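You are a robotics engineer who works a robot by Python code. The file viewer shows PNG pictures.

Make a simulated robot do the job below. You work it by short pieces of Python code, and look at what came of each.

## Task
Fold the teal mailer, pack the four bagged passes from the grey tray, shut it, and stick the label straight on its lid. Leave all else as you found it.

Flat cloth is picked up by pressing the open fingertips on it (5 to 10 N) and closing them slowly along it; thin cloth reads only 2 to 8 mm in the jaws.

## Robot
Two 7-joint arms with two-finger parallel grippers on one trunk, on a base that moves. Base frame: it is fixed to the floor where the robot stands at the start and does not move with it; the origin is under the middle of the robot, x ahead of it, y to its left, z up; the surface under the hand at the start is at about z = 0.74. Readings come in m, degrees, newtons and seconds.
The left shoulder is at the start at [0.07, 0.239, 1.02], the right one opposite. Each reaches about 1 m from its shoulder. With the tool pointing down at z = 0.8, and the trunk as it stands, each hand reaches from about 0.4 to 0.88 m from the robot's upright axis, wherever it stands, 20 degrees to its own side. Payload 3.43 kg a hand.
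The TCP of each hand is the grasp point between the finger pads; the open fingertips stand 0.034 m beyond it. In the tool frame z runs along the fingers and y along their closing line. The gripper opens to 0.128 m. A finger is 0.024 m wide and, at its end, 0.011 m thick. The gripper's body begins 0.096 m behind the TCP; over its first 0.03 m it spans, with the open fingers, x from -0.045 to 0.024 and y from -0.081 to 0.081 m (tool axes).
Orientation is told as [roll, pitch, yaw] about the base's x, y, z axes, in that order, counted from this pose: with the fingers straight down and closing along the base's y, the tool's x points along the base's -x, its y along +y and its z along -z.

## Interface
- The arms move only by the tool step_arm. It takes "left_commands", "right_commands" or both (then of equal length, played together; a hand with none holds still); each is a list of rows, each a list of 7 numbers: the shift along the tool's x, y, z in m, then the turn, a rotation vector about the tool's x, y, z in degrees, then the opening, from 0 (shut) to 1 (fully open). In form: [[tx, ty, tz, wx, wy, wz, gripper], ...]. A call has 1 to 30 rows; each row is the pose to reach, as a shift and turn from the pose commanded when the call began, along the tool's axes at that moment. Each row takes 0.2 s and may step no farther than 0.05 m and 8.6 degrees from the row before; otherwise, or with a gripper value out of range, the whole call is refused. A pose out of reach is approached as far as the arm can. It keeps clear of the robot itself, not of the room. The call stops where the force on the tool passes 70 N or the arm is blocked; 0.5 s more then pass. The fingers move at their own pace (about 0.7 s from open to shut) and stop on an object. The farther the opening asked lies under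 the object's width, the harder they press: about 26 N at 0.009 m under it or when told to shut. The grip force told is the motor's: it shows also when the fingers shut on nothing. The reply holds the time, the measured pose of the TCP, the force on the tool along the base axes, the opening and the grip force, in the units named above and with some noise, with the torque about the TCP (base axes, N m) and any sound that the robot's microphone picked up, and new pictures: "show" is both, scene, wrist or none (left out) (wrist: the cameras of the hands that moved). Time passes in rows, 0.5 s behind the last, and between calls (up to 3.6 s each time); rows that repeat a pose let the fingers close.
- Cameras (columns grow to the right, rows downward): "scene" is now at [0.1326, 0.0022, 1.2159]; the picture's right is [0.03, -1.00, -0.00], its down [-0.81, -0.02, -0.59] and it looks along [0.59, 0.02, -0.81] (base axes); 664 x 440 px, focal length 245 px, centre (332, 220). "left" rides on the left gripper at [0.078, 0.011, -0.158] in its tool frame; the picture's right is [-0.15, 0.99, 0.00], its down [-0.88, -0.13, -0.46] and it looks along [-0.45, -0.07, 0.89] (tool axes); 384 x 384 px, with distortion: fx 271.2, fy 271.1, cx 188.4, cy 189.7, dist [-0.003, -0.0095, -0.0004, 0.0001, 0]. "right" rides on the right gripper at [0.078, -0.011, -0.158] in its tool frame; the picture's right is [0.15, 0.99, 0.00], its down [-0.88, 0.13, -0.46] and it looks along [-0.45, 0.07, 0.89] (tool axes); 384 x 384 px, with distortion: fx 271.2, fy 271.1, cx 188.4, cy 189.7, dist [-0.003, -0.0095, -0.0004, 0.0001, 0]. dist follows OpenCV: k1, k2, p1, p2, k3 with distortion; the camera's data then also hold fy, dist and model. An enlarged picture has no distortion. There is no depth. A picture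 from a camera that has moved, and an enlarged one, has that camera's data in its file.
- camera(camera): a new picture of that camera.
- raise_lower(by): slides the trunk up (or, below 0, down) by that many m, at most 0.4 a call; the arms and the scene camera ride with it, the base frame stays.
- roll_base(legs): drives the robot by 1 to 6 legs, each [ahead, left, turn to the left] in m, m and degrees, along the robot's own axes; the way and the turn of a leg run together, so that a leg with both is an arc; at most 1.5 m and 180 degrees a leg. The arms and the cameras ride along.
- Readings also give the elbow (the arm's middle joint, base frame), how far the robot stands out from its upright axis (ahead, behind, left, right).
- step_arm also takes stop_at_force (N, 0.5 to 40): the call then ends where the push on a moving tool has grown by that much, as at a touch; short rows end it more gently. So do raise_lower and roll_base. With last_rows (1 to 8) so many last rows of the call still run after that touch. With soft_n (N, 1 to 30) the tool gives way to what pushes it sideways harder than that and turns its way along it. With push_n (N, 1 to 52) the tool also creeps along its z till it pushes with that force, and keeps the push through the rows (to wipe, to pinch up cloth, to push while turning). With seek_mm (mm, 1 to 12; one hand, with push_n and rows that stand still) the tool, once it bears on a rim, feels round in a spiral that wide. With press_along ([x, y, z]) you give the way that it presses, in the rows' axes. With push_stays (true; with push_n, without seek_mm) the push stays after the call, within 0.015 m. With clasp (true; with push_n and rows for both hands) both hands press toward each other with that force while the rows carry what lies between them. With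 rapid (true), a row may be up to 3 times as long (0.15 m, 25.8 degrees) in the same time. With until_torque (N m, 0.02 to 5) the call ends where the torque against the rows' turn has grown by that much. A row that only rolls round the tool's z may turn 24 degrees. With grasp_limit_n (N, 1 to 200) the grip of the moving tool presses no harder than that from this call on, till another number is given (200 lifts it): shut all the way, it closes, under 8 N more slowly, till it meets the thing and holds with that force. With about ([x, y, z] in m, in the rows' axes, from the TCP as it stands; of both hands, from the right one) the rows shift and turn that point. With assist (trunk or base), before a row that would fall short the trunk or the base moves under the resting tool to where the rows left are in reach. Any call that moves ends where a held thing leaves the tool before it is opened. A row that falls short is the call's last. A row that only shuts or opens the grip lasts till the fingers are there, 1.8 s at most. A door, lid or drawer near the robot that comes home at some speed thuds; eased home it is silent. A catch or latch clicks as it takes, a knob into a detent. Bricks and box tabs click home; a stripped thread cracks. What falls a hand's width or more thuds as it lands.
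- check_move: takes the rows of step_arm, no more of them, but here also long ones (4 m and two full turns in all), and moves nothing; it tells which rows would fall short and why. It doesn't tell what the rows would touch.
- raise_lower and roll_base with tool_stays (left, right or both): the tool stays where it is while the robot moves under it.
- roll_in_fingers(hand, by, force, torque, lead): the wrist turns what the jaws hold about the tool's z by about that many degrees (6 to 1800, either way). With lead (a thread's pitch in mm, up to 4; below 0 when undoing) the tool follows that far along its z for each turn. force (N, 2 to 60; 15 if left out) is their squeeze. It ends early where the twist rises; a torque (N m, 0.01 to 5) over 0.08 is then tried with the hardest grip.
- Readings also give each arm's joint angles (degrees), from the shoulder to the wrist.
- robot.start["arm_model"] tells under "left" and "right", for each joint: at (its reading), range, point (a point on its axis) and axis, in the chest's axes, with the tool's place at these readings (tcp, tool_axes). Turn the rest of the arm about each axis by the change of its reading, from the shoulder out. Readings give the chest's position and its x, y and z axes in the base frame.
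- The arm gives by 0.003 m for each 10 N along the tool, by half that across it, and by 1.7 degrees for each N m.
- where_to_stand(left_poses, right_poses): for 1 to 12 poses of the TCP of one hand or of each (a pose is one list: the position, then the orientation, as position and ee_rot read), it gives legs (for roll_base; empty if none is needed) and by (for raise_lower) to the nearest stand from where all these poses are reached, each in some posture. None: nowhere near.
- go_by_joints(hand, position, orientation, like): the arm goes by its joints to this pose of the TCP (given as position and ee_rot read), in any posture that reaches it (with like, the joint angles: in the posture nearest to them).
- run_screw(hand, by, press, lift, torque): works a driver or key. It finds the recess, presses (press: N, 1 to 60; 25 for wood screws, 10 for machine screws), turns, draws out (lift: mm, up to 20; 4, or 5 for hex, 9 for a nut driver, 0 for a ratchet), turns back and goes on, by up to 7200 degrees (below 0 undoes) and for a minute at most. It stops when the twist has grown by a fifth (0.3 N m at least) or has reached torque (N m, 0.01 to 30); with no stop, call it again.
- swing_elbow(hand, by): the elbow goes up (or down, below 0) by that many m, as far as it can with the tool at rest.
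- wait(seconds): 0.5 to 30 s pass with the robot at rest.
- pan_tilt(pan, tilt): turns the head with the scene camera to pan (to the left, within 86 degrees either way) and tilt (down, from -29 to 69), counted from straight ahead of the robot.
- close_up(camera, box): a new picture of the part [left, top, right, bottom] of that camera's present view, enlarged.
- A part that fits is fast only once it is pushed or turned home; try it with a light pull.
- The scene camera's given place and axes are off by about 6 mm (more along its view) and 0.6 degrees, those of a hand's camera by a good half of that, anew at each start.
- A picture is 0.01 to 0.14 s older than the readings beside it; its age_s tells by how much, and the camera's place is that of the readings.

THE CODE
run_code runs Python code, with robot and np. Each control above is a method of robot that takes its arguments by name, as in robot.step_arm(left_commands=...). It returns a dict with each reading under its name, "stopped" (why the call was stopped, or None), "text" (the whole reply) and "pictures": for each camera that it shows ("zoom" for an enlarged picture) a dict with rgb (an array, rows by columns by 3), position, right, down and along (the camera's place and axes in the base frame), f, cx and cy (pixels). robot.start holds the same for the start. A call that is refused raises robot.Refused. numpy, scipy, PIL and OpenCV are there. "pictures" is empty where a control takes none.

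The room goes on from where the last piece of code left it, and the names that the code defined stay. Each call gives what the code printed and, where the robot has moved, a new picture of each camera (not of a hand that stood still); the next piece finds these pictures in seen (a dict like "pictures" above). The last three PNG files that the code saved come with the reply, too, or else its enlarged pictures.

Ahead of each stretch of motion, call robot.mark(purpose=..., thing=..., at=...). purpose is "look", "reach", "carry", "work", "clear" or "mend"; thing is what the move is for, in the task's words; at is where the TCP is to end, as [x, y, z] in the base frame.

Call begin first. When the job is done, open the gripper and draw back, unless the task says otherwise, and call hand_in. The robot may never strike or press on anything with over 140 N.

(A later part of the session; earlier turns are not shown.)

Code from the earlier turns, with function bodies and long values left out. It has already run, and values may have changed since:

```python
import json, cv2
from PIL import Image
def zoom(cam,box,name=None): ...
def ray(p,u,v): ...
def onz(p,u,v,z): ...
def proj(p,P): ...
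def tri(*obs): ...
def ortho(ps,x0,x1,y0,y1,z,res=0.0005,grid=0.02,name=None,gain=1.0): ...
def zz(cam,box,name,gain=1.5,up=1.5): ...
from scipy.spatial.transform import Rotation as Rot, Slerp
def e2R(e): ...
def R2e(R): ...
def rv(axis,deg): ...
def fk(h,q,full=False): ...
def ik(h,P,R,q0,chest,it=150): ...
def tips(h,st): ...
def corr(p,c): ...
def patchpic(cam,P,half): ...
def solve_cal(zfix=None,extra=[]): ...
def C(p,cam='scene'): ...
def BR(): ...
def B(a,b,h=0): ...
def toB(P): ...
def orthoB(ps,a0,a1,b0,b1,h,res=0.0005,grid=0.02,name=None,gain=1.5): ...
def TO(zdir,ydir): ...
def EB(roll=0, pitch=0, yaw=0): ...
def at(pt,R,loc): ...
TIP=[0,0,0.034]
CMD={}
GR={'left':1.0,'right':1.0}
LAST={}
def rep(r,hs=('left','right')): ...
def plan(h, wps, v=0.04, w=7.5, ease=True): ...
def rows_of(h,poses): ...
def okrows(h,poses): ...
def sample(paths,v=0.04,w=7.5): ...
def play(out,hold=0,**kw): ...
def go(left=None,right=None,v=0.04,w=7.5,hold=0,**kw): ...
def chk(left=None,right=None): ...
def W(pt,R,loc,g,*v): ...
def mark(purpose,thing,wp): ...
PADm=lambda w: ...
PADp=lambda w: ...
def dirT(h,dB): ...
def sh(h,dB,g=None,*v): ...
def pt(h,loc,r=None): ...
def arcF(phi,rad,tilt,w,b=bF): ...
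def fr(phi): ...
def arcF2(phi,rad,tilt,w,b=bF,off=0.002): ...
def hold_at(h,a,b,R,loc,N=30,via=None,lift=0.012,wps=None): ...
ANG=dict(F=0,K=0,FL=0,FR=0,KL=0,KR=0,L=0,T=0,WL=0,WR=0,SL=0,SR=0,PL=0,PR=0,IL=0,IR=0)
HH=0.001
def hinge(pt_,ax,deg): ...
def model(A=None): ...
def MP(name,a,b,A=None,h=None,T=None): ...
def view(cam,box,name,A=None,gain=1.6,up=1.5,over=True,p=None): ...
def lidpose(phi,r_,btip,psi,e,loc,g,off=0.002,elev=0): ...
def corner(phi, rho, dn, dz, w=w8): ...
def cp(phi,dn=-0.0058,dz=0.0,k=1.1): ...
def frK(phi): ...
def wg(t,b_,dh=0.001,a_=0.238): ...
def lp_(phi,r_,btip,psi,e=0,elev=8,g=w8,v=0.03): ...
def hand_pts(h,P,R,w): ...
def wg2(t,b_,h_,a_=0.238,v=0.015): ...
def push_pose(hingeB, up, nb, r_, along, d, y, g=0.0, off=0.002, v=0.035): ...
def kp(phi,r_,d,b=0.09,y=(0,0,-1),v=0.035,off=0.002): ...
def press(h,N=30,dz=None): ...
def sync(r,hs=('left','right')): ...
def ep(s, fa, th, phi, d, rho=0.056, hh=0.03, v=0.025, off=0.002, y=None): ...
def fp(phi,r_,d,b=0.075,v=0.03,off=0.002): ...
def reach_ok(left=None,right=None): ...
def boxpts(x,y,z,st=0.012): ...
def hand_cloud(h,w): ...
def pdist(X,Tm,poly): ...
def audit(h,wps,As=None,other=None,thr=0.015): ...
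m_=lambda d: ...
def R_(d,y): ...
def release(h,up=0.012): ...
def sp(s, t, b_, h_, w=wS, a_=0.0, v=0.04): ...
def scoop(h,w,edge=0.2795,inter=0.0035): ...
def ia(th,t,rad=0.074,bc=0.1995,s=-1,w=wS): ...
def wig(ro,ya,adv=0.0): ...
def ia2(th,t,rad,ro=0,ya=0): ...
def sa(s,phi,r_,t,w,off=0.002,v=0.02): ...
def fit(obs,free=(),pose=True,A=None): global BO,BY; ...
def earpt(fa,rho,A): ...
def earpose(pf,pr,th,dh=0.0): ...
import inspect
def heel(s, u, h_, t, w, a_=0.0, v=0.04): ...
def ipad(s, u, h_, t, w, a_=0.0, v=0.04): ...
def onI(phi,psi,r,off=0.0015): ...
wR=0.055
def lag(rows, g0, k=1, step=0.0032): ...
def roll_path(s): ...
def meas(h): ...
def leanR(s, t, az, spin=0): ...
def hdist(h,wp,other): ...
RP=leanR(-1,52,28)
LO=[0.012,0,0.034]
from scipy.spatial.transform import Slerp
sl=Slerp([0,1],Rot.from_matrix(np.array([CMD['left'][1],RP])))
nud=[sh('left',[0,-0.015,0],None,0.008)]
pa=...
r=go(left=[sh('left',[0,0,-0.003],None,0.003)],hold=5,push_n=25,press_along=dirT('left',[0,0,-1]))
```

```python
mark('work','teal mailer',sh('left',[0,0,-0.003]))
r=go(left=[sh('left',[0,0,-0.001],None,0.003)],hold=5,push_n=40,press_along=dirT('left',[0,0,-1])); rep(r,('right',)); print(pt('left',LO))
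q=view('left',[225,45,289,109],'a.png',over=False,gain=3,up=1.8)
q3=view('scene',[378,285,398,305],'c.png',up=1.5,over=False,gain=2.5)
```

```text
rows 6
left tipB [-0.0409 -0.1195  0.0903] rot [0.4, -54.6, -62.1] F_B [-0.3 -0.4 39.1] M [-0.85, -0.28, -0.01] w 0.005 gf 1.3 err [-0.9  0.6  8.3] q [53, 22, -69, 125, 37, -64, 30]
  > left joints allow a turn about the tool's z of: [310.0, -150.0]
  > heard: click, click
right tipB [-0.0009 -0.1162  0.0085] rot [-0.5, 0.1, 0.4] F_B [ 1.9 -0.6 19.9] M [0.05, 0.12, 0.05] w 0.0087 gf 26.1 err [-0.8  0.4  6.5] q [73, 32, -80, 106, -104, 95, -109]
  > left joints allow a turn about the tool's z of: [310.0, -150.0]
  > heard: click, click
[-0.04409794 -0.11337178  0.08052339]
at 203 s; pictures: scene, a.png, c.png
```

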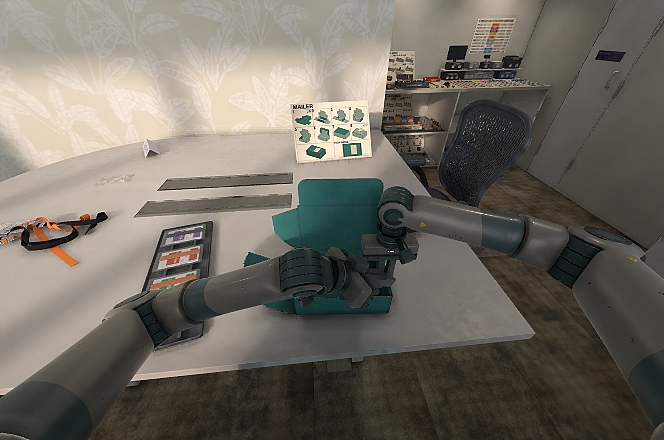

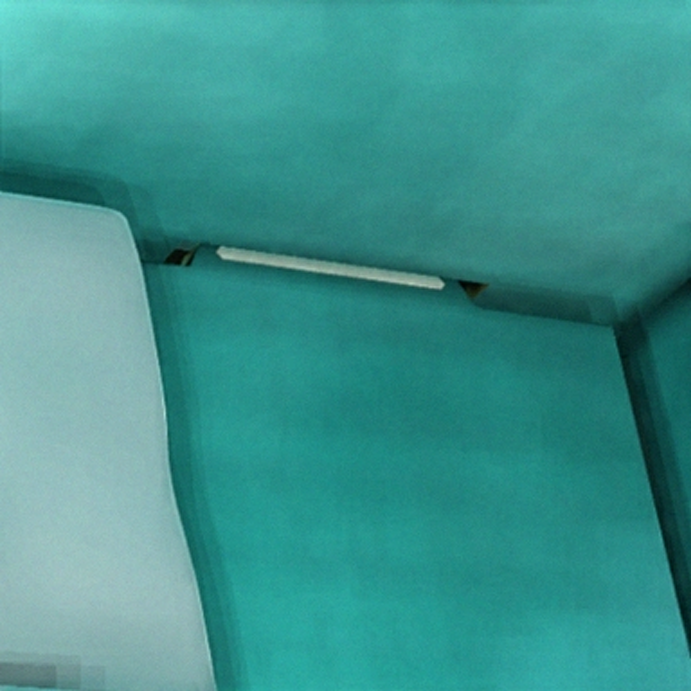

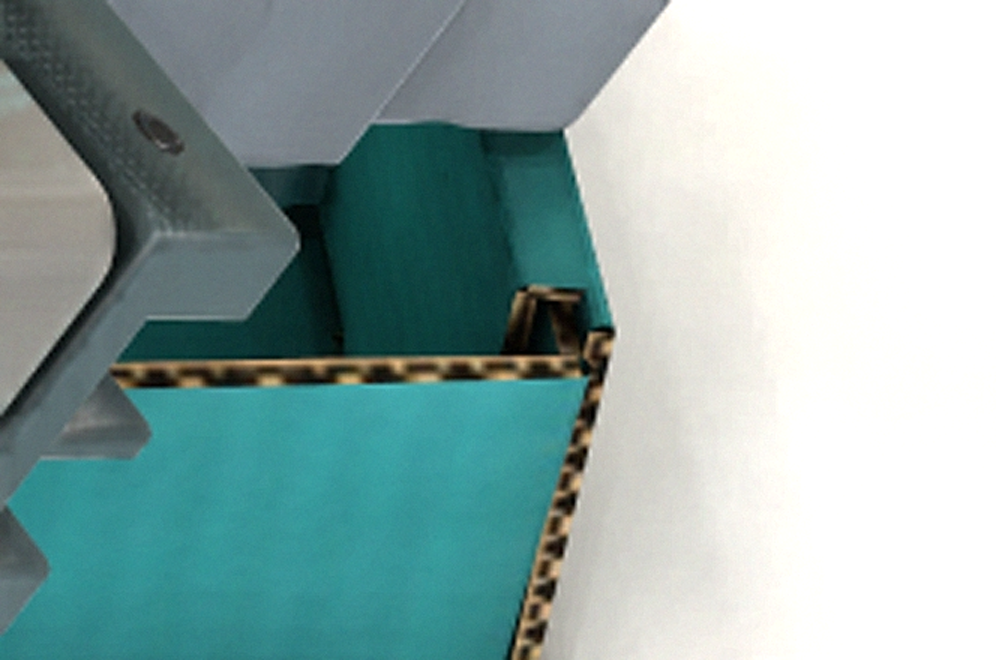

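```python
ANG.update(PR=88,IR=92,SR=90,FR=90,KR=90,F=87,K=87.5,SL=27,PL=1,IL=2,FL=85,KL=85)
s=1; sync(LAST,('left',)); print(pt('left',LO), toB(CMD['left'][0]+CMD['left'][1]@np.array(LO)))
RA=EB(roll=-35); sl=Slerp([0,1],Rot.from_matrix(np.array([CMD['left'][1],RA])))
ap=[W(B(-0.046,-0.110,0.100),RP,LO,None,0.015),W(B(-0.04,-0.04,0.118),sl(0.12).as_matrix(),TIP,None),W(B(-0.015,0.13,0.125),sl(0.65).as_matrix(),TIP,None),heel(s,0.262,0.108,35,0.0043),heel(s,0.272,0.064,35,0.0043,v=0.025)]
p1=[heel(s,0.249,0.059,35,0.0043,v=0.012),heel(s,0.236,0.078,33,0.0043,v=0.014),heel(s,0.219,0.095,30,0.0043,v=0.016),heel(s,0.189,0.119,22,0.025,v=0.018),heel(s,0.155,0.134,17,0.045,v=0.018)]
As=[None]*6+[dict(SL=36),dict(SL=45),dict(SL=60),dict(SL=74)]
audit('left',ap+p1,As,other=meas('right')); reach_ok(left=ap+p1)
```

```text
[-0.04409794 -0.11337178  0.08052339] [-0.04422543 -0.11247025  0.06552444]
[ 63  23 -76 125  41 -63  38] e0.000 elbz 0.93 tip [-0.043 -0.117  0.109] bodyh 0.137  hands:12
[ 64  33 -73 130  50 -62  40] e0.000 elbz 0.95 tip [-0.04  -0.04   0.118] bodyh 0.151  hands:14
[ 70  51 -69 120  88 -64  44] e0.000 elbz 1.02 tip [-0.015  0.13   0.125] bodyh 0.188  hands:166
[ 66  60 -64 103 107 -75  38] e0.000 elbz 1.02 tip [0.    0.273 0.1  ] bodyh 0.170  hands:313
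[ 60  60 -62 101 104 -73  34] e0.000 elbz 1.00 tip [0.    0.283 0.056] bodyh 0.126  hands:330
[ 60  58 -63 103 103 -72  37] e0.000 elbz 0.99 tip [-0.     0.26   0.051] bodyh 0.121  f-IL:2 hands:309
[ 65  57 -67 104 102 -73  42] e0.000 elbz 1.01 tip [-0.     0.247  0.071] bodyh 0.144  f-IL:2 hands:292
[ 71  55 -71 106 101 -74  47] e0.000 elbz 1.03 tip [-0.     0.23   0.088] bodyh 0.169  f-IL:2 hands:272
[ 82  51 -80 108  99 -77  56] e0.000 elbz 1.07 tip [0.    0.211 0.11 ] bodyh 0.206  f-IL:2 hands:239
[ 88  46 -85 109  98 -79  62] e0.000 elbz 1.10 tip [0.    0.187 0.124] bodyh 0.230  f-IL:1 hands:205
every row is in reach
at 203 s; pictures: scene
```

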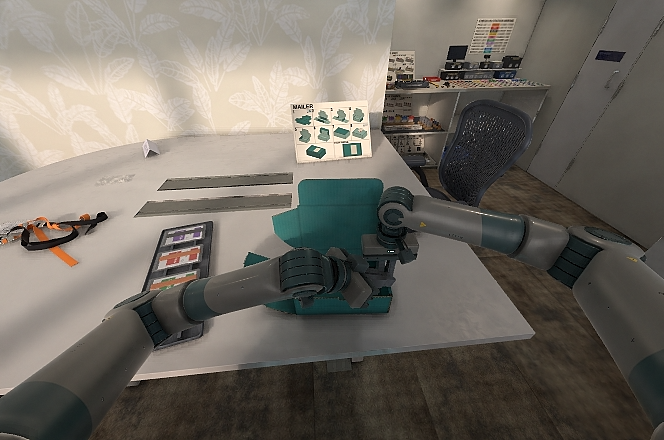

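```python
ap[0]=W(B(-0.047,-0.110,0.093),RP,LO,None,0.015); ap[1]=W(B(-0.052,-0.04,0.112),sl(0.12).as_matrix(),TIP,None)
ap2=ap[:3]+[heel(s,0.262,0.108,35,0.0043),heel(s,0.276,0.085,35,0.0043,v=0.025)]
mark('reach','teal mailer',ap2[-1]); r=go(left=ap2); rep(r,('right',))
q=view('scene',[200,190,420,340],'a.png',over=True)
q2=view('left',[0,0,384,384],'b.png',over=True)
```

```text
rows 16
left tipB [-0.0006  0.286   0.0789] rot [-34.1, 0.9, 0.3] F_B [ 0.3 -0.6 -0.7] M [0.02, -0.03, -0.05] w 0.0041 gf 0.0 err [-0.2 -1.2  1.8] q [54, 58, -49, 103, 102, -82, 39]
  > left joints allow a turn about the tool's z of: [210.0, -130.0]
right tipB [-0.0009 -0.1161  0.0083] rot [-0.5, 0.2, 0.4] F_B [-1.8 -1.4 22. ] M [0.07, -0.04, 0.05] w 0.0087 gf 26.1 err [-0.8  0.5  6.3] q [73, 33, -80, 106, -104, 95, -109]
  > left joints allow a turn about the tool's z of: [210.0, -130.0]
at 207 s; pictures: scene, left, a.png, b.png
```

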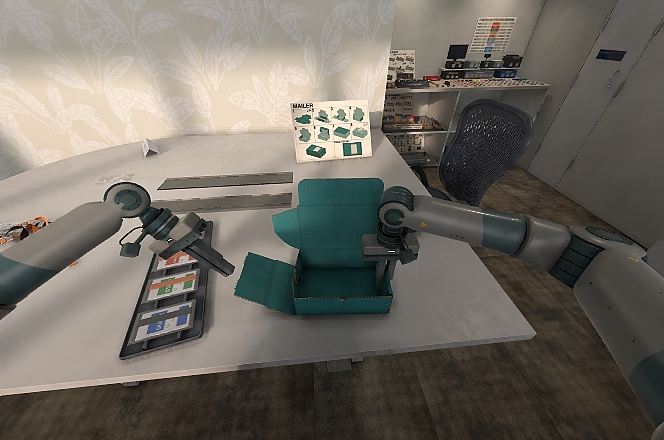

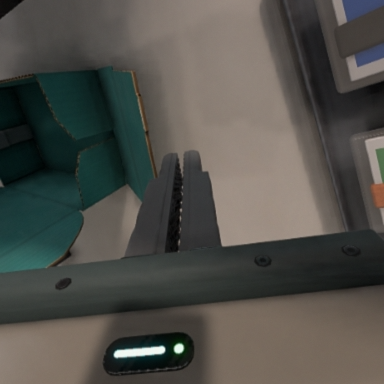

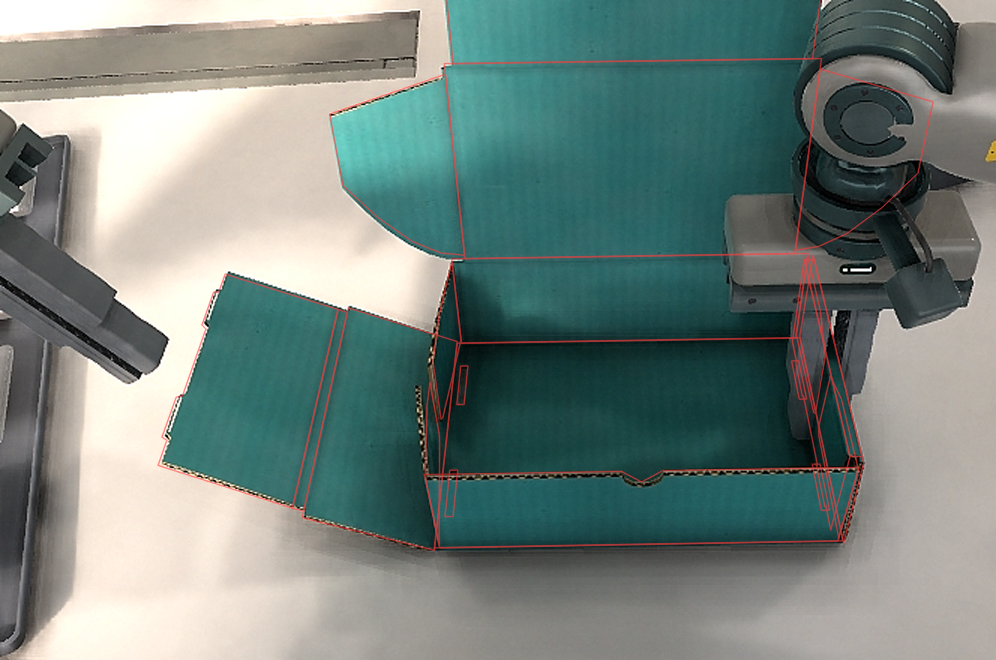

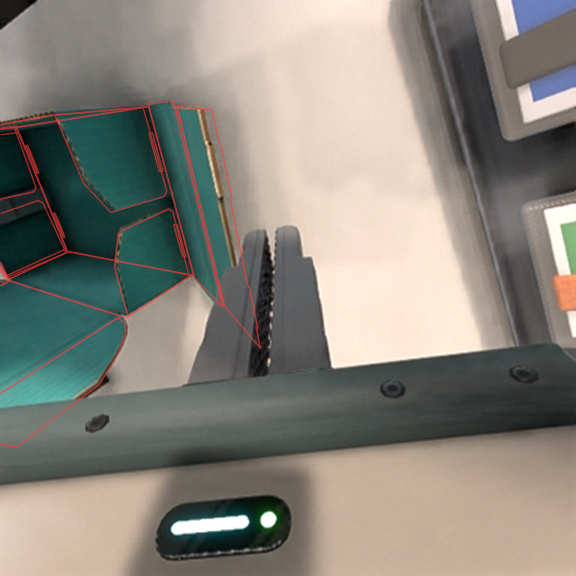

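```python
sync(r,('left',))
pp=[heel(s,0.266,0.062,35,0.0043,v=0.018)]+p1
o=sample({'left':pp}); o['left']=lag(o['left'],GR['left'])
mark('work','teal mailer',pp[-1]); r=play(o); rep(r,('right',))
ANG.update(SL=74,IL=4)
q=view('scene',[200,190,420,340],'a.png',over=True)
```

```text
rows 11
left tipB [-0.0002  0.1873  0.124 ] rot [-16.9, 0.1, 0.4] F_B [-0.5  0.5 -0.2] M [0.04, -0.01, -0.03] w 0.0451 gf 0.0 err [-0.2  0.2 -0.2] q [70, 42, -58, 110, 89, -96, 64]
  > left joints allow a turn about the tool's z of: [230.0, -100.0]
right tipB [-0.0008 -0.1161  0.0081] rot [-0.4, 0.2, 0.4] F_B [-0.7 -0.1 19.5] M [0.09, 0.15, 0.04] w 0.0087 gf 25.9 err [-0.7  0.4  6.1] q [73, 33, -80, 106, -104, 95, -109]
  > left joints allow a turn about the tool's z of: [230.0, -100.0]
at 210 s; pictures: scene, left, a.png
```

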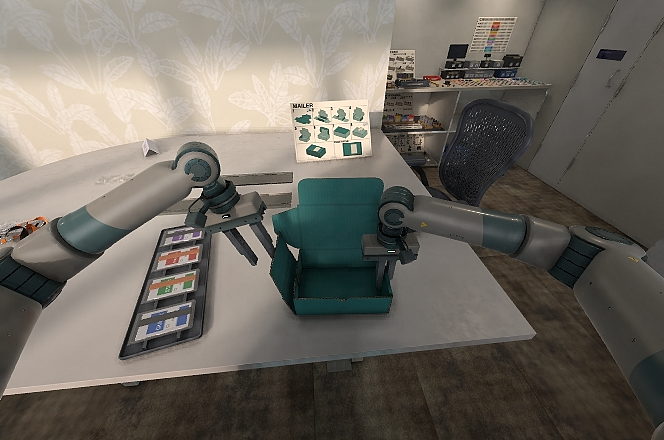

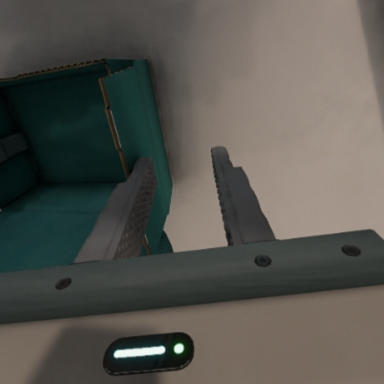

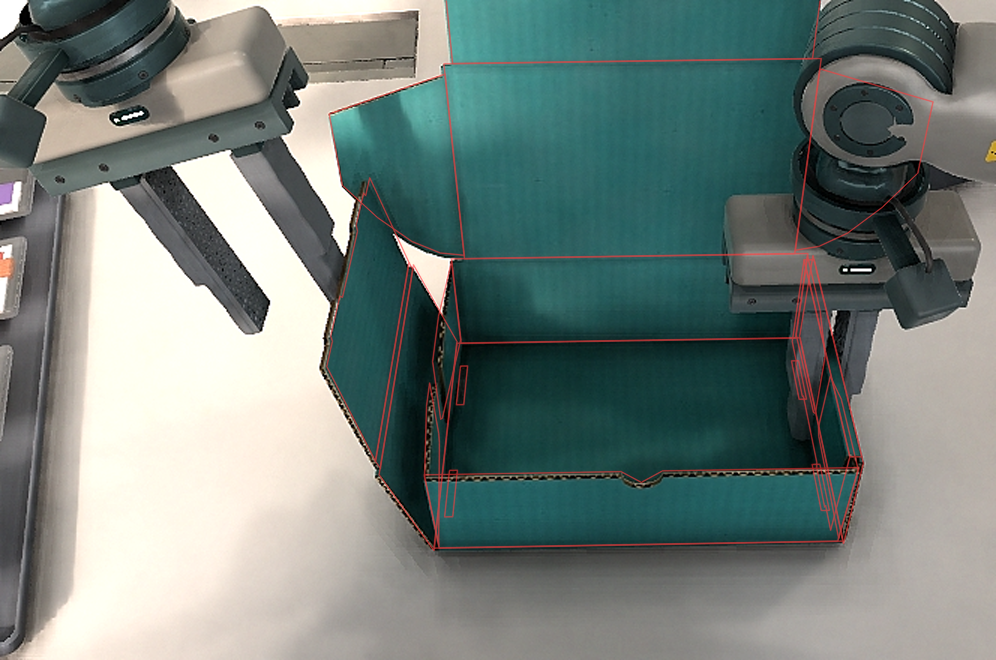

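```python
p2=[heel(s,0.120,0.138,16,wR,v=0.016),heel(s,0.096,0.134,15,wR,v=0.013),heel(s,0.0775,0.1166,13,wR,v=0.012)]+roll_path(1)
audit('left',p2,None,other=meas('right'),thr=0.0)
if reach_ok(left=p2):
    o=sample({'left':p2}); o['left']=lag(o['left'],GR['left']); print([round(g*0.128,4) for P,R,g in o['left']])
    mark('work','teal mailer',p2[-1]); r=play(o); rep(r,('right',))
    w_=r['left_grip_width']; po=pt('left',[0,w_/2,0.034]); print('outer pad',po)
    if not r['stopped'] and 0.117<po[1]<0.126 and w_<0.034:
        db=0.1203-0.00475-pt('left',TIP)[1]; P0,R0_=CMD['left']; rows=[]
        for f_,dh,g in[(0.33,0.004,0.027),(0.65,0.008,0.021),(0.9,0.012,0.015),(1,0.014,0.009),(1,0.014,0.0),(1,0.016,0.0)]:
            rows.append((P0+BR()@np.array([0,db*f_,-dh]),R0_,g/0.128))
        mark('work','teal mailer',rows[-1]); r=play({'left':rows}); rep(r,('right',))
    ANG.update(SL=90,PL=70,IL=110,FL=90,KL=90)
    q=view('scene',[270,260,340,325],'a.png',over=False,gain=2.2)
```

```text
[ 90  43 -86 109  97 -79  66] e0.000 elbz 1.11 tip [0.    0.157 0.127] bodyh 0.234  hands:170
[ 90  39 -87 109  96 -79  69] e0.000 elbz 1.11 tip [-0.     0.133  0.124] bodyh 0.233  hands:146
[ 90  36 -89 108  94 -79  72] e0.000 elbz 1.11 tip [-0.     0.115  0.108] bodyh 0.220  hands:129
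[ 90  33 -91 107  93 -79  74] e0.000 elbz 1.11 tip [0.    0.107 0.094] bodyh 0.210  hands:118
[ 91  31 -94 106  92 -81  76] e0.000 elbz 1.11 tip [0.    0.104 0.083] bodyh 0.206  hands:103
[ 91  28 -97 105  90 -82  77] e0.000 elbz 1.11 tip [-0.     0.101  0.068] bodyh 0.196  hands:90
[ 90  26 -98 104  89 -83  78] e0.000 elbz 1.10 tip [0.    0.103 0.05 ] bodyh 0.180  hands:87
[ 88  27 -98 104  87 -82  77] e0.000 elbz 1.09 tip [-0.     0.108  0.034] bodyh 0.164  hands:92
every row is in reach
[0.045, 0.0501, 0.055, 0.055, 0.055, 0.055, 0.055, 0.055, 0.055, 0.055, 0.0462, 0.0416, 0.0377, 0.0324, 0.027]
rows 15
left tipB [-0.0008  0.1074  0.0331] rot [0.0, 0.1, 0.3] F_B [-0.7 -1.2  2.3] M [-0.07, -0.03, 0.04] w 0.0271 gf 1.0 err [-0.7 -0.1 -0.9] q [73, 26, -77, 105, 77, -99, 76]
  > left joints allow a turn about the tool's z of: [250.0, -100.0]
right tipB [-0.0008 -0.1161  0.0081] rot [-0.4, 0.2, 0.4] F_B [-0.1  1.9 20.8] M [0.09, -0.11, 0.02] w 0.0087 gf 25.5 err [-0.7  0.4  6.1] q [73, 33, -80, 106, -104, 95, -109]
  > left joints allow a turn about the tool's z of: [250.0, -100.0]
outer pad [-0.00079086  0.12095791  0.03310005]
rows 6
left tipB [0.0002 0.1089 0.0328] rot [-1.4, 0.0, 0.1] F_B [-3.7 -9.3 31.5] M [-0.59, 0.2, 0.13] w 0.0208 gf 24.9 err [ 0.2 -5.9 14.8] q [73, 28, -76, 105, 77, -98, 75]
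  > left joints allow a turn about the tool's z of: [250.0, -100.0]
right tipB [-0.0008 -0.1162  0.0081] rot [-0.2, 0.1, 0.3] F_B [ 4.8  2.5 17.8] M [0.14, 0.01, 0.07] w 0.0087 gf 25.4 err [-0.7  0.2  6.1] q [73, 32, -80, 106, -104, 95, -109]
  > left joints allow a turn about the tool's z of: [250.0, -100.0]
at 215 s; pictures: scene, left, a.png
```

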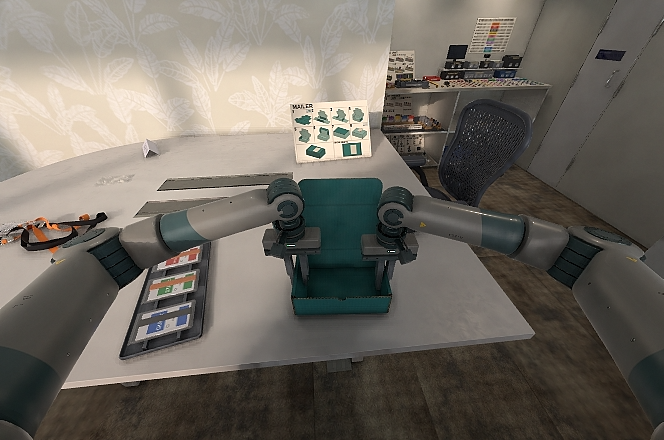

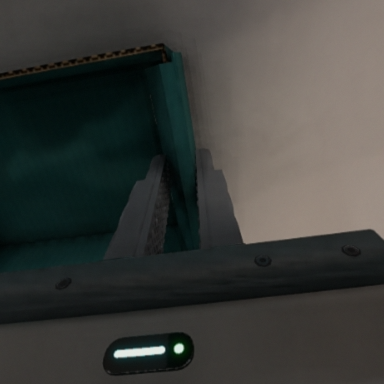

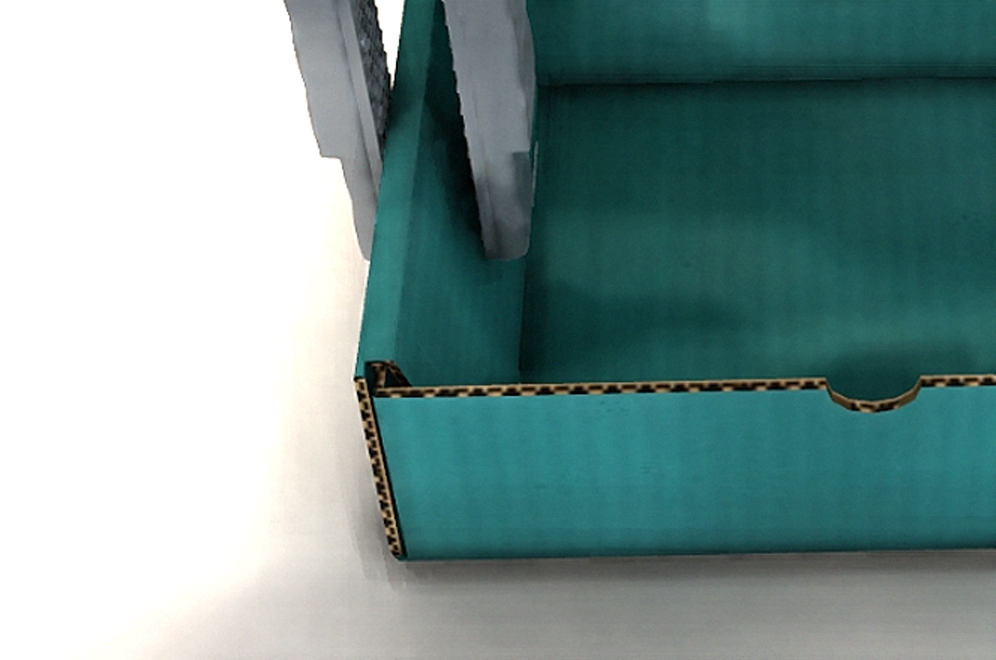

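```python
wp=sh('left',[0,0,0.018],None,0.006)
mark('work','teal mailer',wp); r=go(left=[wp],hold=2); rep(r,('right',))
q=view('scene',[270,260,340,325],'a.png',over=False,gain=2.2)
```

```text
rows 6
left tipB [-0.0016  0.114   0.0358] rot [-0.4, 0.1, 0.5] F_B [-1.4 -0.7  0.1] M [-0.25, 0.0, 0.01] w 0.0091 gf 26.4 err [-1.6 -1.4 -0.2] q [73, 28, -76, 106, 77, -99, 76]
  > left joints allow a turn about the tool's z of: [250.0, -100.0]
right tipB [-0.0008 -0.1141  0.0071] rot [-0.3, 0.2, 0.4] F_B [ 0.8  2.4 19. ] M [0.15, 0.04, 0.03] w 0.0087 gf 26.2 err [-0.7  2.4  5.1] q [73, 33, -80, 106, -104, 95, -109]
  > left joints allow a turn about the tool's z of: [250.0, -100.0]
at 217 s; pictures: scene, left, a.png
```

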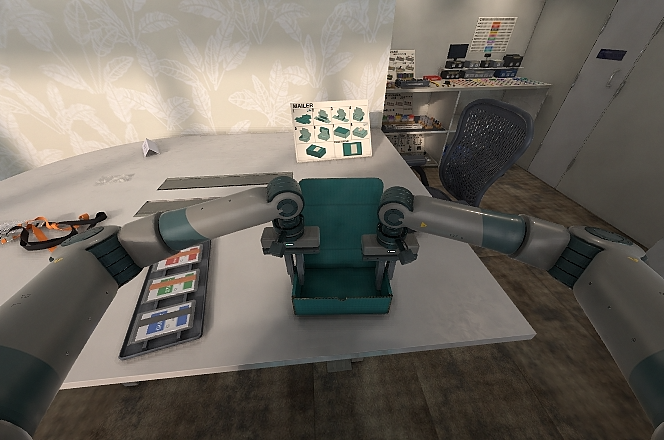

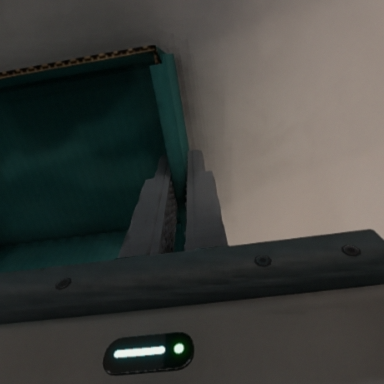

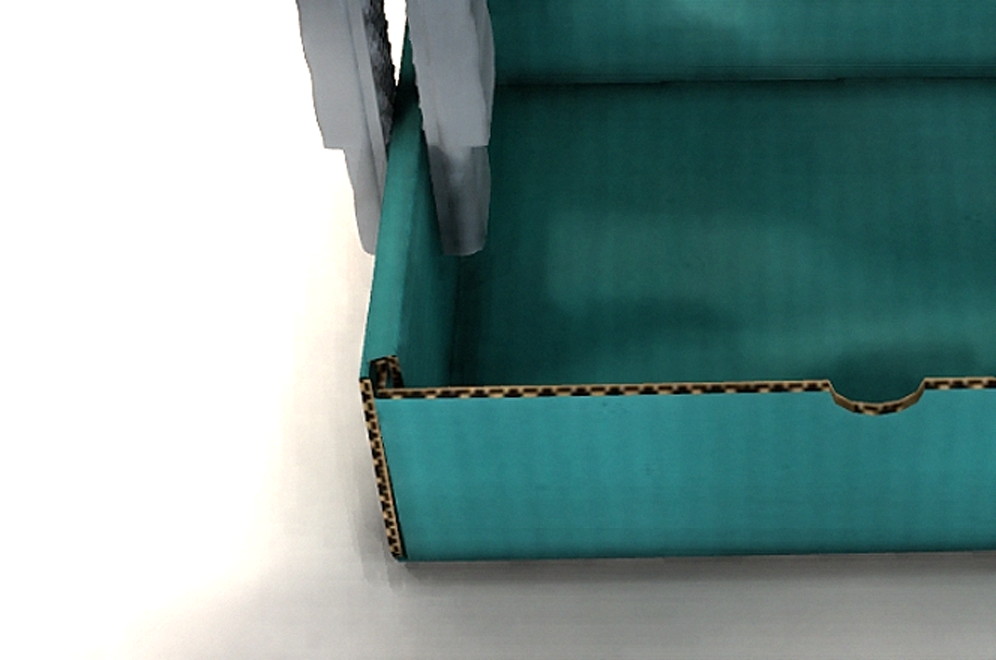

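```python
wp=sh('left',[0,0,-0.031],None,0.005)
mark('work','teal mailer',wp); r=go(left=[wp],hold=2); rep(r,('right',))
q=view('scene',[280,275,320,315],'a.png',over=False,gain=2.5)
```

```text
rows 9
left tipB [0.0005 0.115  0.0168] rot [0.2, -0.5, 0.5] F_B [-0.2  1.3 26.9] M [0.09, 0.05, 0.04] w 0.0094 gf 26.0 err [ 0.2 -0.7 11.8] q [72, 27, -77, 105, 75, -98, 75]
  > left joints allow a turn about the tool's z of: [250.0, -100.0]
  > heard: click, click
right tipB [-0.0008 -0.1142  0.007 ] rot [-0.2, 0.1, 0.3] F_B [ 0.5  3.5 18.2] M [0.13, -0.49, -0.04] w 0.0087 gf 25.8 err [-0.7  2.2  5. ] q [73, 33, -80, 106, -104, 95, -109]
  > left joints allow a turn about the tool's z of: [250.0, -100.0]
  > heard: click, click
at 219 s; pictures: scene, left, a.png
```

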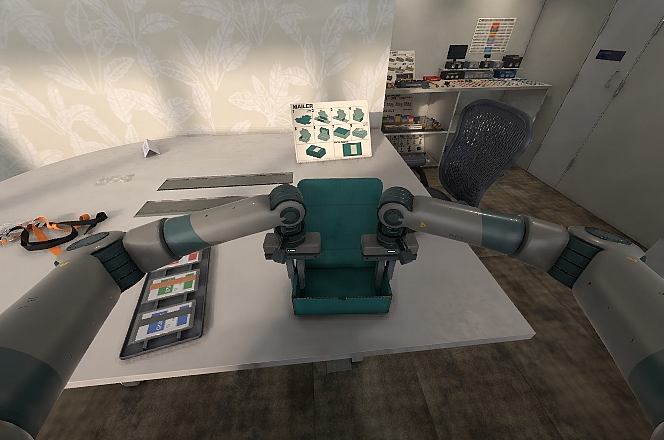

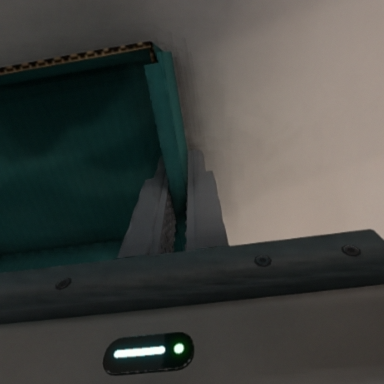

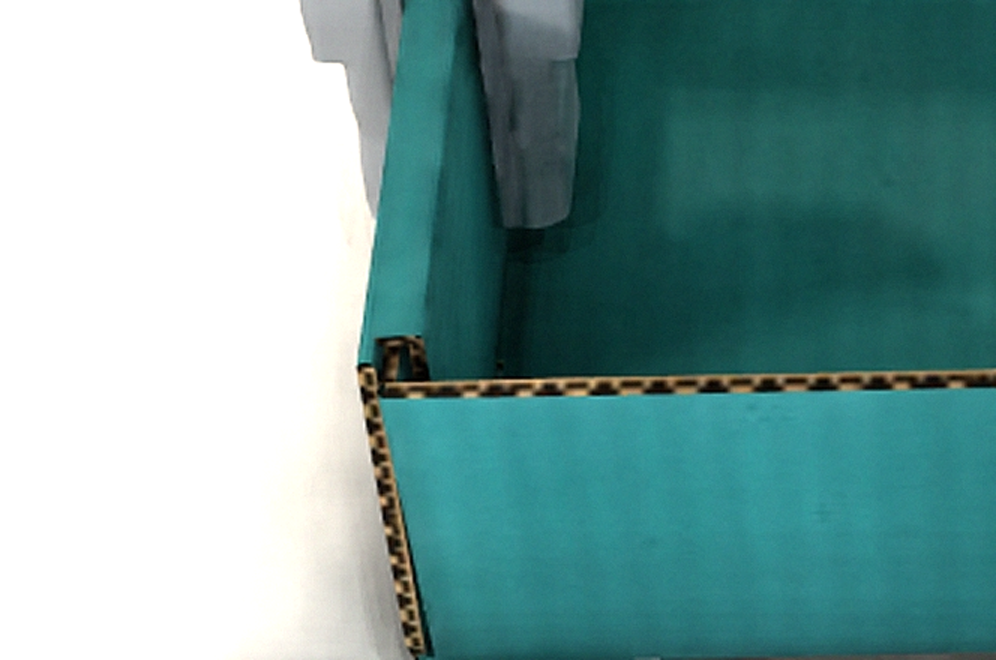

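```python
ANG.update(PL=90,IL=90,PR=90,IR=90,F=86)
t1=view('scene',[110,265,230,365],'a.png',over=False,gain=1.1)
t2=view('scene',[125,295,205,350],'b.png',over=False,gain=1.1)
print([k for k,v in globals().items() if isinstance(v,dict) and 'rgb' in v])
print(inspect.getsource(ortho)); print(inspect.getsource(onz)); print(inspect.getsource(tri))
```

```text
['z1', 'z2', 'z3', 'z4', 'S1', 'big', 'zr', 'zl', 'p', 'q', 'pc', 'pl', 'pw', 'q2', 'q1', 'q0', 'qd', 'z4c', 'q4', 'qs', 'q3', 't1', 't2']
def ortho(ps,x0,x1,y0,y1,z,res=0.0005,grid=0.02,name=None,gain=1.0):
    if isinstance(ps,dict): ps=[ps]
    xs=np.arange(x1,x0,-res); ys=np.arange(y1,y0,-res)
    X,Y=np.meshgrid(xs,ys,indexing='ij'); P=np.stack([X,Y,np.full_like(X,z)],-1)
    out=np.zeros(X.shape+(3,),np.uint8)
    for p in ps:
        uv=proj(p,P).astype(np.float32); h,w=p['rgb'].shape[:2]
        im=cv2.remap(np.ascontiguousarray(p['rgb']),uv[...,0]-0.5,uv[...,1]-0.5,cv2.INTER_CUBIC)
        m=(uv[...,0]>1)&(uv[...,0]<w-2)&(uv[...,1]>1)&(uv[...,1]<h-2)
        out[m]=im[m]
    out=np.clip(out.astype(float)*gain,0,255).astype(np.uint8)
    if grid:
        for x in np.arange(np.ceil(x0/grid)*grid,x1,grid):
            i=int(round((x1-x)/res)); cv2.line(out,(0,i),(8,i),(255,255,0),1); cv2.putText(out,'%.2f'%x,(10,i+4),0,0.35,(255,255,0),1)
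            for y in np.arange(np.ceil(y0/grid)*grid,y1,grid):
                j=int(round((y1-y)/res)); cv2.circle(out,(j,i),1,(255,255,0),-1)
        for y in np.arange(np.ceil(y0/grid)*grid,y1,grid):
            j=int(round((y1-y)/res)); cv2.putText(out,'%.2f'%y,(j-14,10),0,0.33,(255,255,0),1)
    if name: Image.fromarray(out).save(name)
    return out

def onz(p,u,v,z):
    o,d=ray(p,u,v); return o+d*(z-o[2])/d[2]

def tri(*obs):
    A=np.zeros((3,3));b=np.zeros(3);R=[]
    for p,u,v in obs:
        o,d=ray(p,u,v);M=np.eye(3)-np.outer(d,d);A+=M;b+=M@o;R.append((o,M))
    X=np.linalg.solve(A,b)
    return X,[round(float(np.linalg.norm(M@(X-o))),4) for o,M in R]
at 219 s; pictures: a.png, b.png
```

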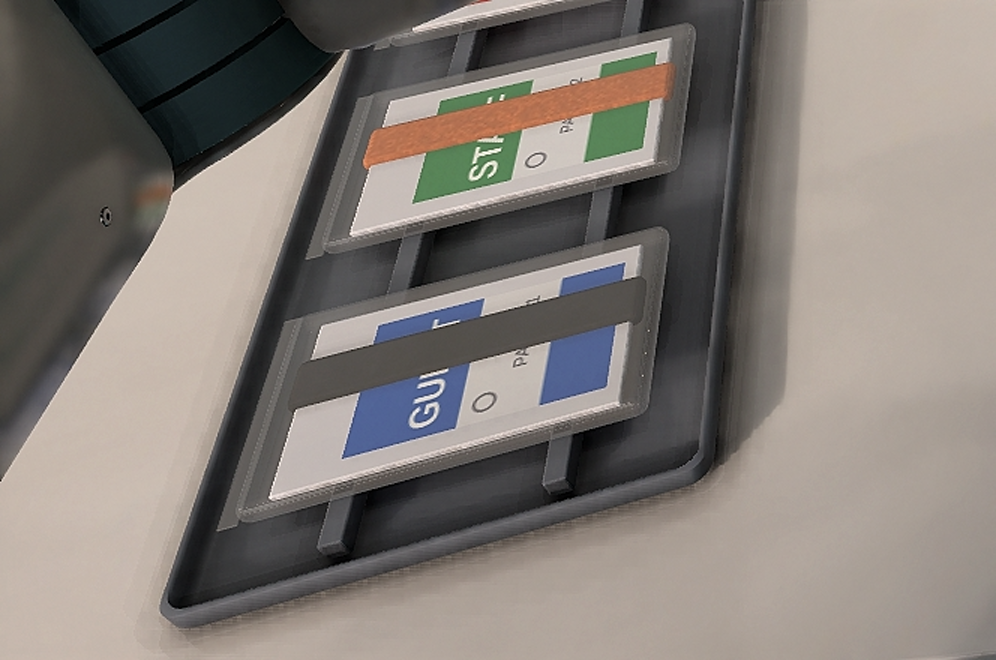

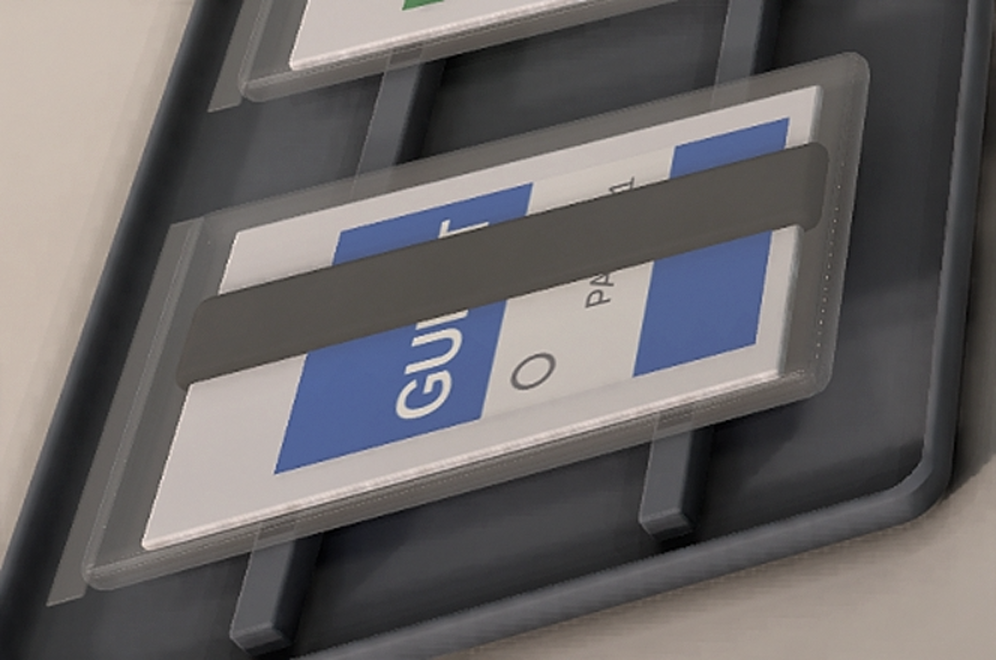

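```python
Image.fromarray(cv2.resize(q2['rgb'][60:360,426:576],None,fx=3,fy=3,interpolation=cv2.INTER_CUBIC)).save('a.png')
print(q2['position'], t2['position'])
print(tri((t2,818,88),(q2,522,127)), tri((t1,655,161),(q2,546,205)))
```

```text
[0.41072864 0.38776457 0.9734919 ] [0.06959528 0.00347918 1.31807142]
(array([0.44122731, 0.36715163, 0.75893333]), [0.0013, 0.0013]) (array([0.47810511, 0.3792752 , 0.75979069]), [0.0013, 0.0013])
at 219 s; pictures: a.png
```

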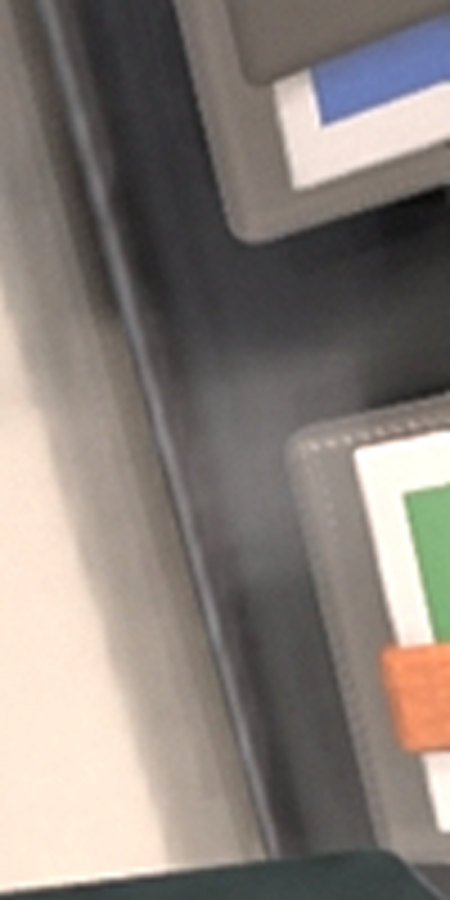

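```python
print(tri((t2,789,118),(q2,533.3,101.7)), tri((t1,643,150),(q2,560.7,224)))
t0=C(zoom('scene',[105,215,235,365]),'scene')
_=ortho([t0,t1],0.30,0.62,0.30,0.58,0.760,res=0.0004,name='a.png',gain=1.1)
```

```text
(array([0.43202597, 0.36973033, 0.7603699 ]), [0.0002, 0.0002]) (array([0.48583835, 0.38683934, 0.75882223]), [0.0002, 0.0002])
at 219 s; pictures: a.png
```

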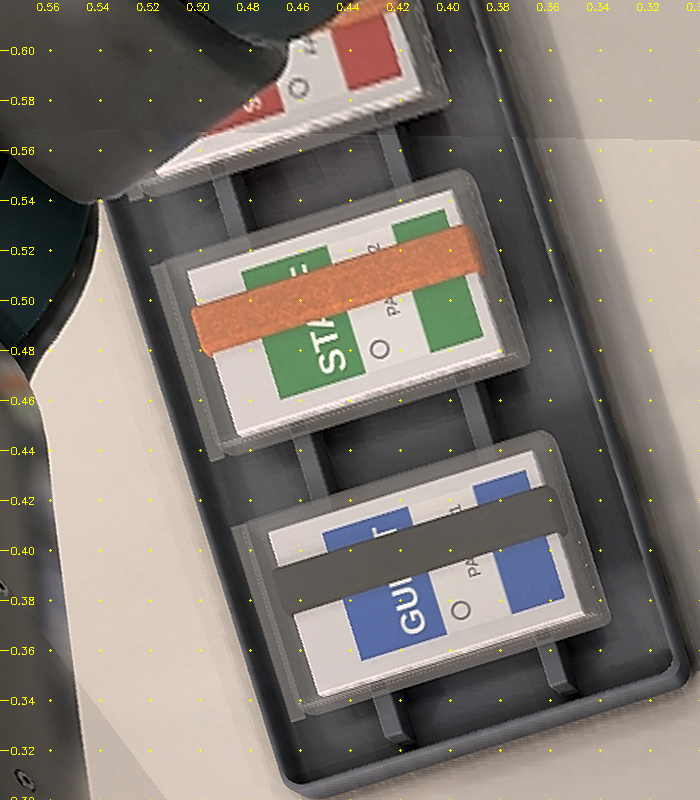

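```python
PK=[np.array([0.3904,0.4094]),np.array([0.4952,0.4422]),np.array([0.600,0.475]),np.array([0.705,0.508])]; PY=[17.1]*4
def pk(i,z,w,v=0.045): return W([*PK[i],z],e2R([0,0,-90+PY[i]]),TIP,w,v)
print(R2e(pk(0,.8,.1)[1]), pk(0,.8,.1)[1].round(2))
exL=[sh('left',[0,0,0.012],None,0.012),sh('left',[0,0,0.0125],0.026,0.012),W(B(0,0.115,0.10),CMD['left'][1],TIP,0.03),W([0.44,0.25,0.865],e2R([0,0,-35]),TIP,0.07,0.045),pk(0,0.80,0.097)]
exR=[sh('right',[0,0,0.007],None,0.007),sh('right',[0,0,0.0075],0.026,0.012),W(B(0,-0.116,0.10),CMD['right'][1],TIP,0.03),W(B(0.0,-0.21,0.17),EB(yaw=-35),TIP,0.03,0.045),W(B(0.03,-0.26,0.24),EB(yaw=-90),TIP,0.03,0.045)]
audit('left',exL+[pk(i,0.753,0.097) for i in range(4)]); audit('right',exR)
reach_ok(left=exL+[pk(i,0.753,0.097) for i in range(4)]); reach_ok(right=exR)
```

```text
[  0.    0.  -72.9] [[-0.29  0.96  0.  ]
 [ 0.96  0.29  0.  ]
 [ 0.    0.   -1.  ]]
[ 86  28 -97 104  85 -82  77] e0.000 elbz 1.08 tip [-0.     0.116  0.017] bodyh 0.147  BODY-L:10 BODY-T:11 f-FL:0 f-KL:0 BODY-WL:8 f-SL:2 f-PL:0 f-IL:1
[ 86  28 -97 104  85 -82  77] e0.000 elbz 1.08 tip [-0.     0.116  0.017] bodyh 0.147  BODY-L:10 BODY-T:11 f-FL:12 f-KL:12 BODY-WL:8 f-SL:10 f-PL:9 f-IL:9
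[ 96  28 -98 105  94 -84  76] e0.000 elbz 1.14 tip [-0.     0.115  0.1  ] bodyh 0.230  BODY-T:13
[ 99  50 -97 118  95 -87  33] e0.000 elbz 1.15 tip [-0.048  0.27   0.125] bodyh 0.255 
[ 82  73 -87 121  86 -88 -25] e0.000 elbz 1.09 tip [-0.097  0.43   0.06 ] bodyh 0.190 
[ 73  72 -84 120  81 -84 -25] e0.000 elbz 1.06 tip [-0.097  0.43   0.013] bodyh 0.143 
[ 78  63 -87  98  84 -84 -38] e0.000 elbz 1.06 tip [0.008 0.462 0.013] bodyh 0.143 
[ 80  52 -86  71  86 -84 -54] e0.000 elbz 1.06 tip [0.113 0.495 0.013] bodyh 0.143 
[ 82  23 -67   6  69 -85 -90] e0.005 elbz 1.06 tip [0.218 0.528 0.013] bodyh 0.143 
[  87   33 -100  105  -95   79 -107] e0.000 elbz 1.08 tip [ 0.    -0.116  0.009] bodyh 0.139  f-base:8 BODY-L:9 BODY-T:11 f-FR:0 f-KR:0 BODY-WR:9 f-SR:2 f-PR:2 f-IR:1
[  87   33 -100  105  -95   79 -107] e0.000 elbz 1.08 tip [ 0.    -0.116  0.009] bodyh 0.139  f-base:8 BODY-L:9 BODY-T:11 f-FR:12 f-KR:12 BODY-WR:9 f-SR:10 f-PR:8 f-IR:8
[  98   33 -100  107  -85   82 -107] e0.000 elbz 1.15 tip [ 0.    -0.116  0.1  ] bodyh 0.230  BODY-T:13
[ 106   44 -101  108  -79   87  -83] e0.000 elbz 1.19 tip [ 0.   -0.21  0.17] bodyh 0.300 
[ 113   45 -103   98  -73   92  -39] e0.000 elbz 1.23 tip [ 0.03 -0.26  0.24] bodyh 0.370 
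every row is in reach
every row is in reach
at 219 s; pictures: scene
```

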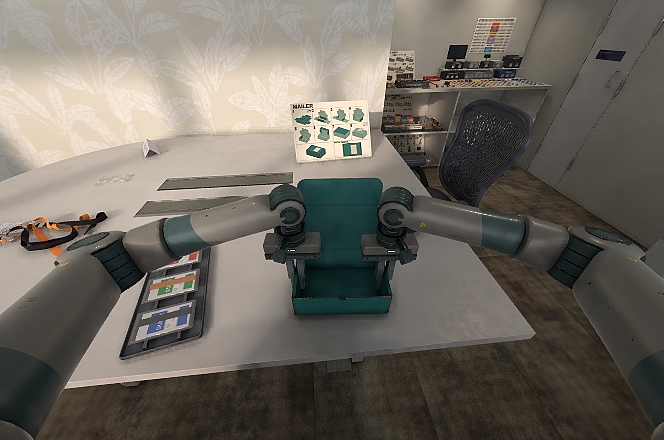

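```python
def lidT(lam):  # lid frame: origin on hinge, columns s, b, d (d into the box)
    k=np.radians(ANG['K']); o=np.array([0.0765+0.0785*np.cos(k),0,HH+0.0785*np.sin(k)]); l=np.radians(lam)
    return o,np.array([-np.cos(l),0,np.sin(l)]),np.array([-np.sin(l),0,-np.cos(l)])
def wingp(sd,lam,Wg,s_=0.099,d_=0.046,w=0.0,v=0.03):
    o,es,ed=lidT(lam); g=np.radians(Wg); eb=np.array([0,1.,0])
    rad=sd*eb*np.cos(g)+ed*np.sin(g); P=o+es*s_+sd*0.107*eb+rad*d_
    x=rad if sd>0 else -rad; z=-es; y=np.cross(z,x)
    return W(B(*P),TO(z,y),TIP,w,v)
print(R2e(wingp(1,92.5,0)[1]),R2e(wingp(1,92.5,90)[1]),R2e(wingp(-1,92.5,0)[1]),R2e(wingp(-1,92.5,90)[1]))
ch=np.array(LAST['chest position'])
for dx,dz in[(0,0),(-0.06,0),(-0.09,0),(-0.12,0),(-0.09,0.08),(-0.12,0.08),(-0.05,0.12)]:
    print('base',dx,'trunk',dz)
    for h,sd in(('left',1),('right',-1)):
        qq=LAST[h+'_joint angles']; o_=''
        for lam,Wg,s_ in[(92.5,0,.14),(92.5,0,.099),(92.5,95,.099),(60,95,.099),(36,92,.099),(36,92,.145)]:
            wp=wingp(sd,lam,Wg,s_); qq,e,m,pts=ik(h,wp[0],wp[1],qq,ch+[dx,0,dz]); o_+=' | e%.3f m%2d el%3d'%(e,m,qq[3])
        print('  ',h,o_,qq.round())
```

```text
[ -2.5          0.         -89.78919787] [-1.61512542e-16  2.50000000e+00  2.10802131e-01] [ -2.5          0.         -89.78919787] [   0.           -2.5        -179.78919787]
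base 0 trunk 0
   left  | e0.000 m22 el 82 | e0.000 m24 el 84 | e0.000 m26 el 92 | e0.000 m14 el129 | e0.000 m 1 el142 | e0.058 m 0 el144 [  94.   18. -114.  144.   32. -113.  132.]
   right  | e0.000 m25 el 83 | e0.000 m27 el 85 | e0.000 m29 el 94 | e0.000 m11 el132 | e0.020 m 0 el144 | e0.103 m 0 el144 [  97.   25. -119.  144. -152.  108.  131.]
base -0.06 trunk 0
   left  | e0.000 m19 el 65 | e0.000 m22 el 68 | e0.000 m24 el 77 | e0.000 m24 el119 | e0.000 m 9 el134 | e0.000 m 3 el140 [  88.   25. -105.  141.   28. -106.  115.]
   right  | e0.000 m23 el 66 | e0.000 m25 el 69 | e0.000 m27 el 80 | e0.000 m21 el122 | e0.000 m 5 el136 | e0.000 m 0 el143 [  91.   32. -110.  144. -154.  101.  116.]
base -0.09 trunk 0
   left  | e0.000 m18 el 55 | e0.000 m20 el 58 | e0.000 m22 el 69 | e0.000 m29 el114 | e0.000 m14 el129 | e0.000 m 7 el136 [  85.   28. -101.  136.   27. -102.  109.]
   right  | e0.000 m21 el 56 | e0.000 m24 el 59 | e0.000 m26 el 71 | e0.000 m27 el116 | e0.000 m 6 el131 | e0.000 m 4 el139 [  90.   34. -107.  139. -154.   96.  111.]
base -0.12 trunk 0
   left  | e0.000 m15 el 41 | e0.000 m18 el 45 | e0.000 m21 el 60 | e0.000 m33 el108 | e0.000 m19 el124 | e0.000 m12 el131 [ 83.  29. -97. 132.  26. -99. 103.]
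   right  | e0.000 m19 el 43 | e0.000 m22 el 47 | e0.000 m24 el 62 | e0.000 m33 el110 | e0.000 m 6 el126 | e0.000 m 9 el134 [  89.   35. -105.  134. -154.   92.  106.]
base -0.09 trunk 0.08
   left  | e0.000 m22 el 58 | e0.000 m24 el 59 | e0.000 m26 el 71 | e0.000 m30 el113 | e0.000 m19 el124 | e0.000 m12 el131 [ 14.   1. -32. 132. -19. -96.  26.]
   right  | e0.000 m26 el 60 | e0.000 m28 el 61 | e0.000 m29 el 73 | e0.000 m28 el115 | e0.029 m 0 el126 | e0.015 m 0 el134 [  82.   33. -113.  134. -164.   94.  113.]
base -0.12 trunk 0.08
   left  | e0.000 m21 el 46 | e0.000 m23 el 47 | e0.000 m25 el 62 | e0.000 m32 el107 | e0.000 m22 el119 | e0.000 m16 el127 [ 29.  16. -46. 127.  -8. -99.  49.]
   right  | e0.000 m24 el 48 | e0.000 m26 el 49 | e0.000 m28 el 64 | e0.000 m33 el110 | e0.021 m 0 el121 | e0.009 m 0 el129 [  80.   34. -109.  130. -164.   90.  108.]
base -0.05 trunk 0.12
   left  | e0.000 m26 el 72 | e0.000 m28 el 72 | e0.000 m29 el 81 | e0.000 m24 el119 | e0.000 m17 el126 | e0.000 m10 el133 [  6.   3. -34. 134. -23. -90.  28.]
   right  | e0.000 m29 el 73 | e0.000 m31 el 73 | e0.000 m32 el 83 | e0.000 m22 el121 | e0.062 m 0 el129 | e0.047 m 0 el136 [  87.   25. -130.  137. -164.   97.  129.]
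at 219 s; pictures: none, as the robot has not moved
```

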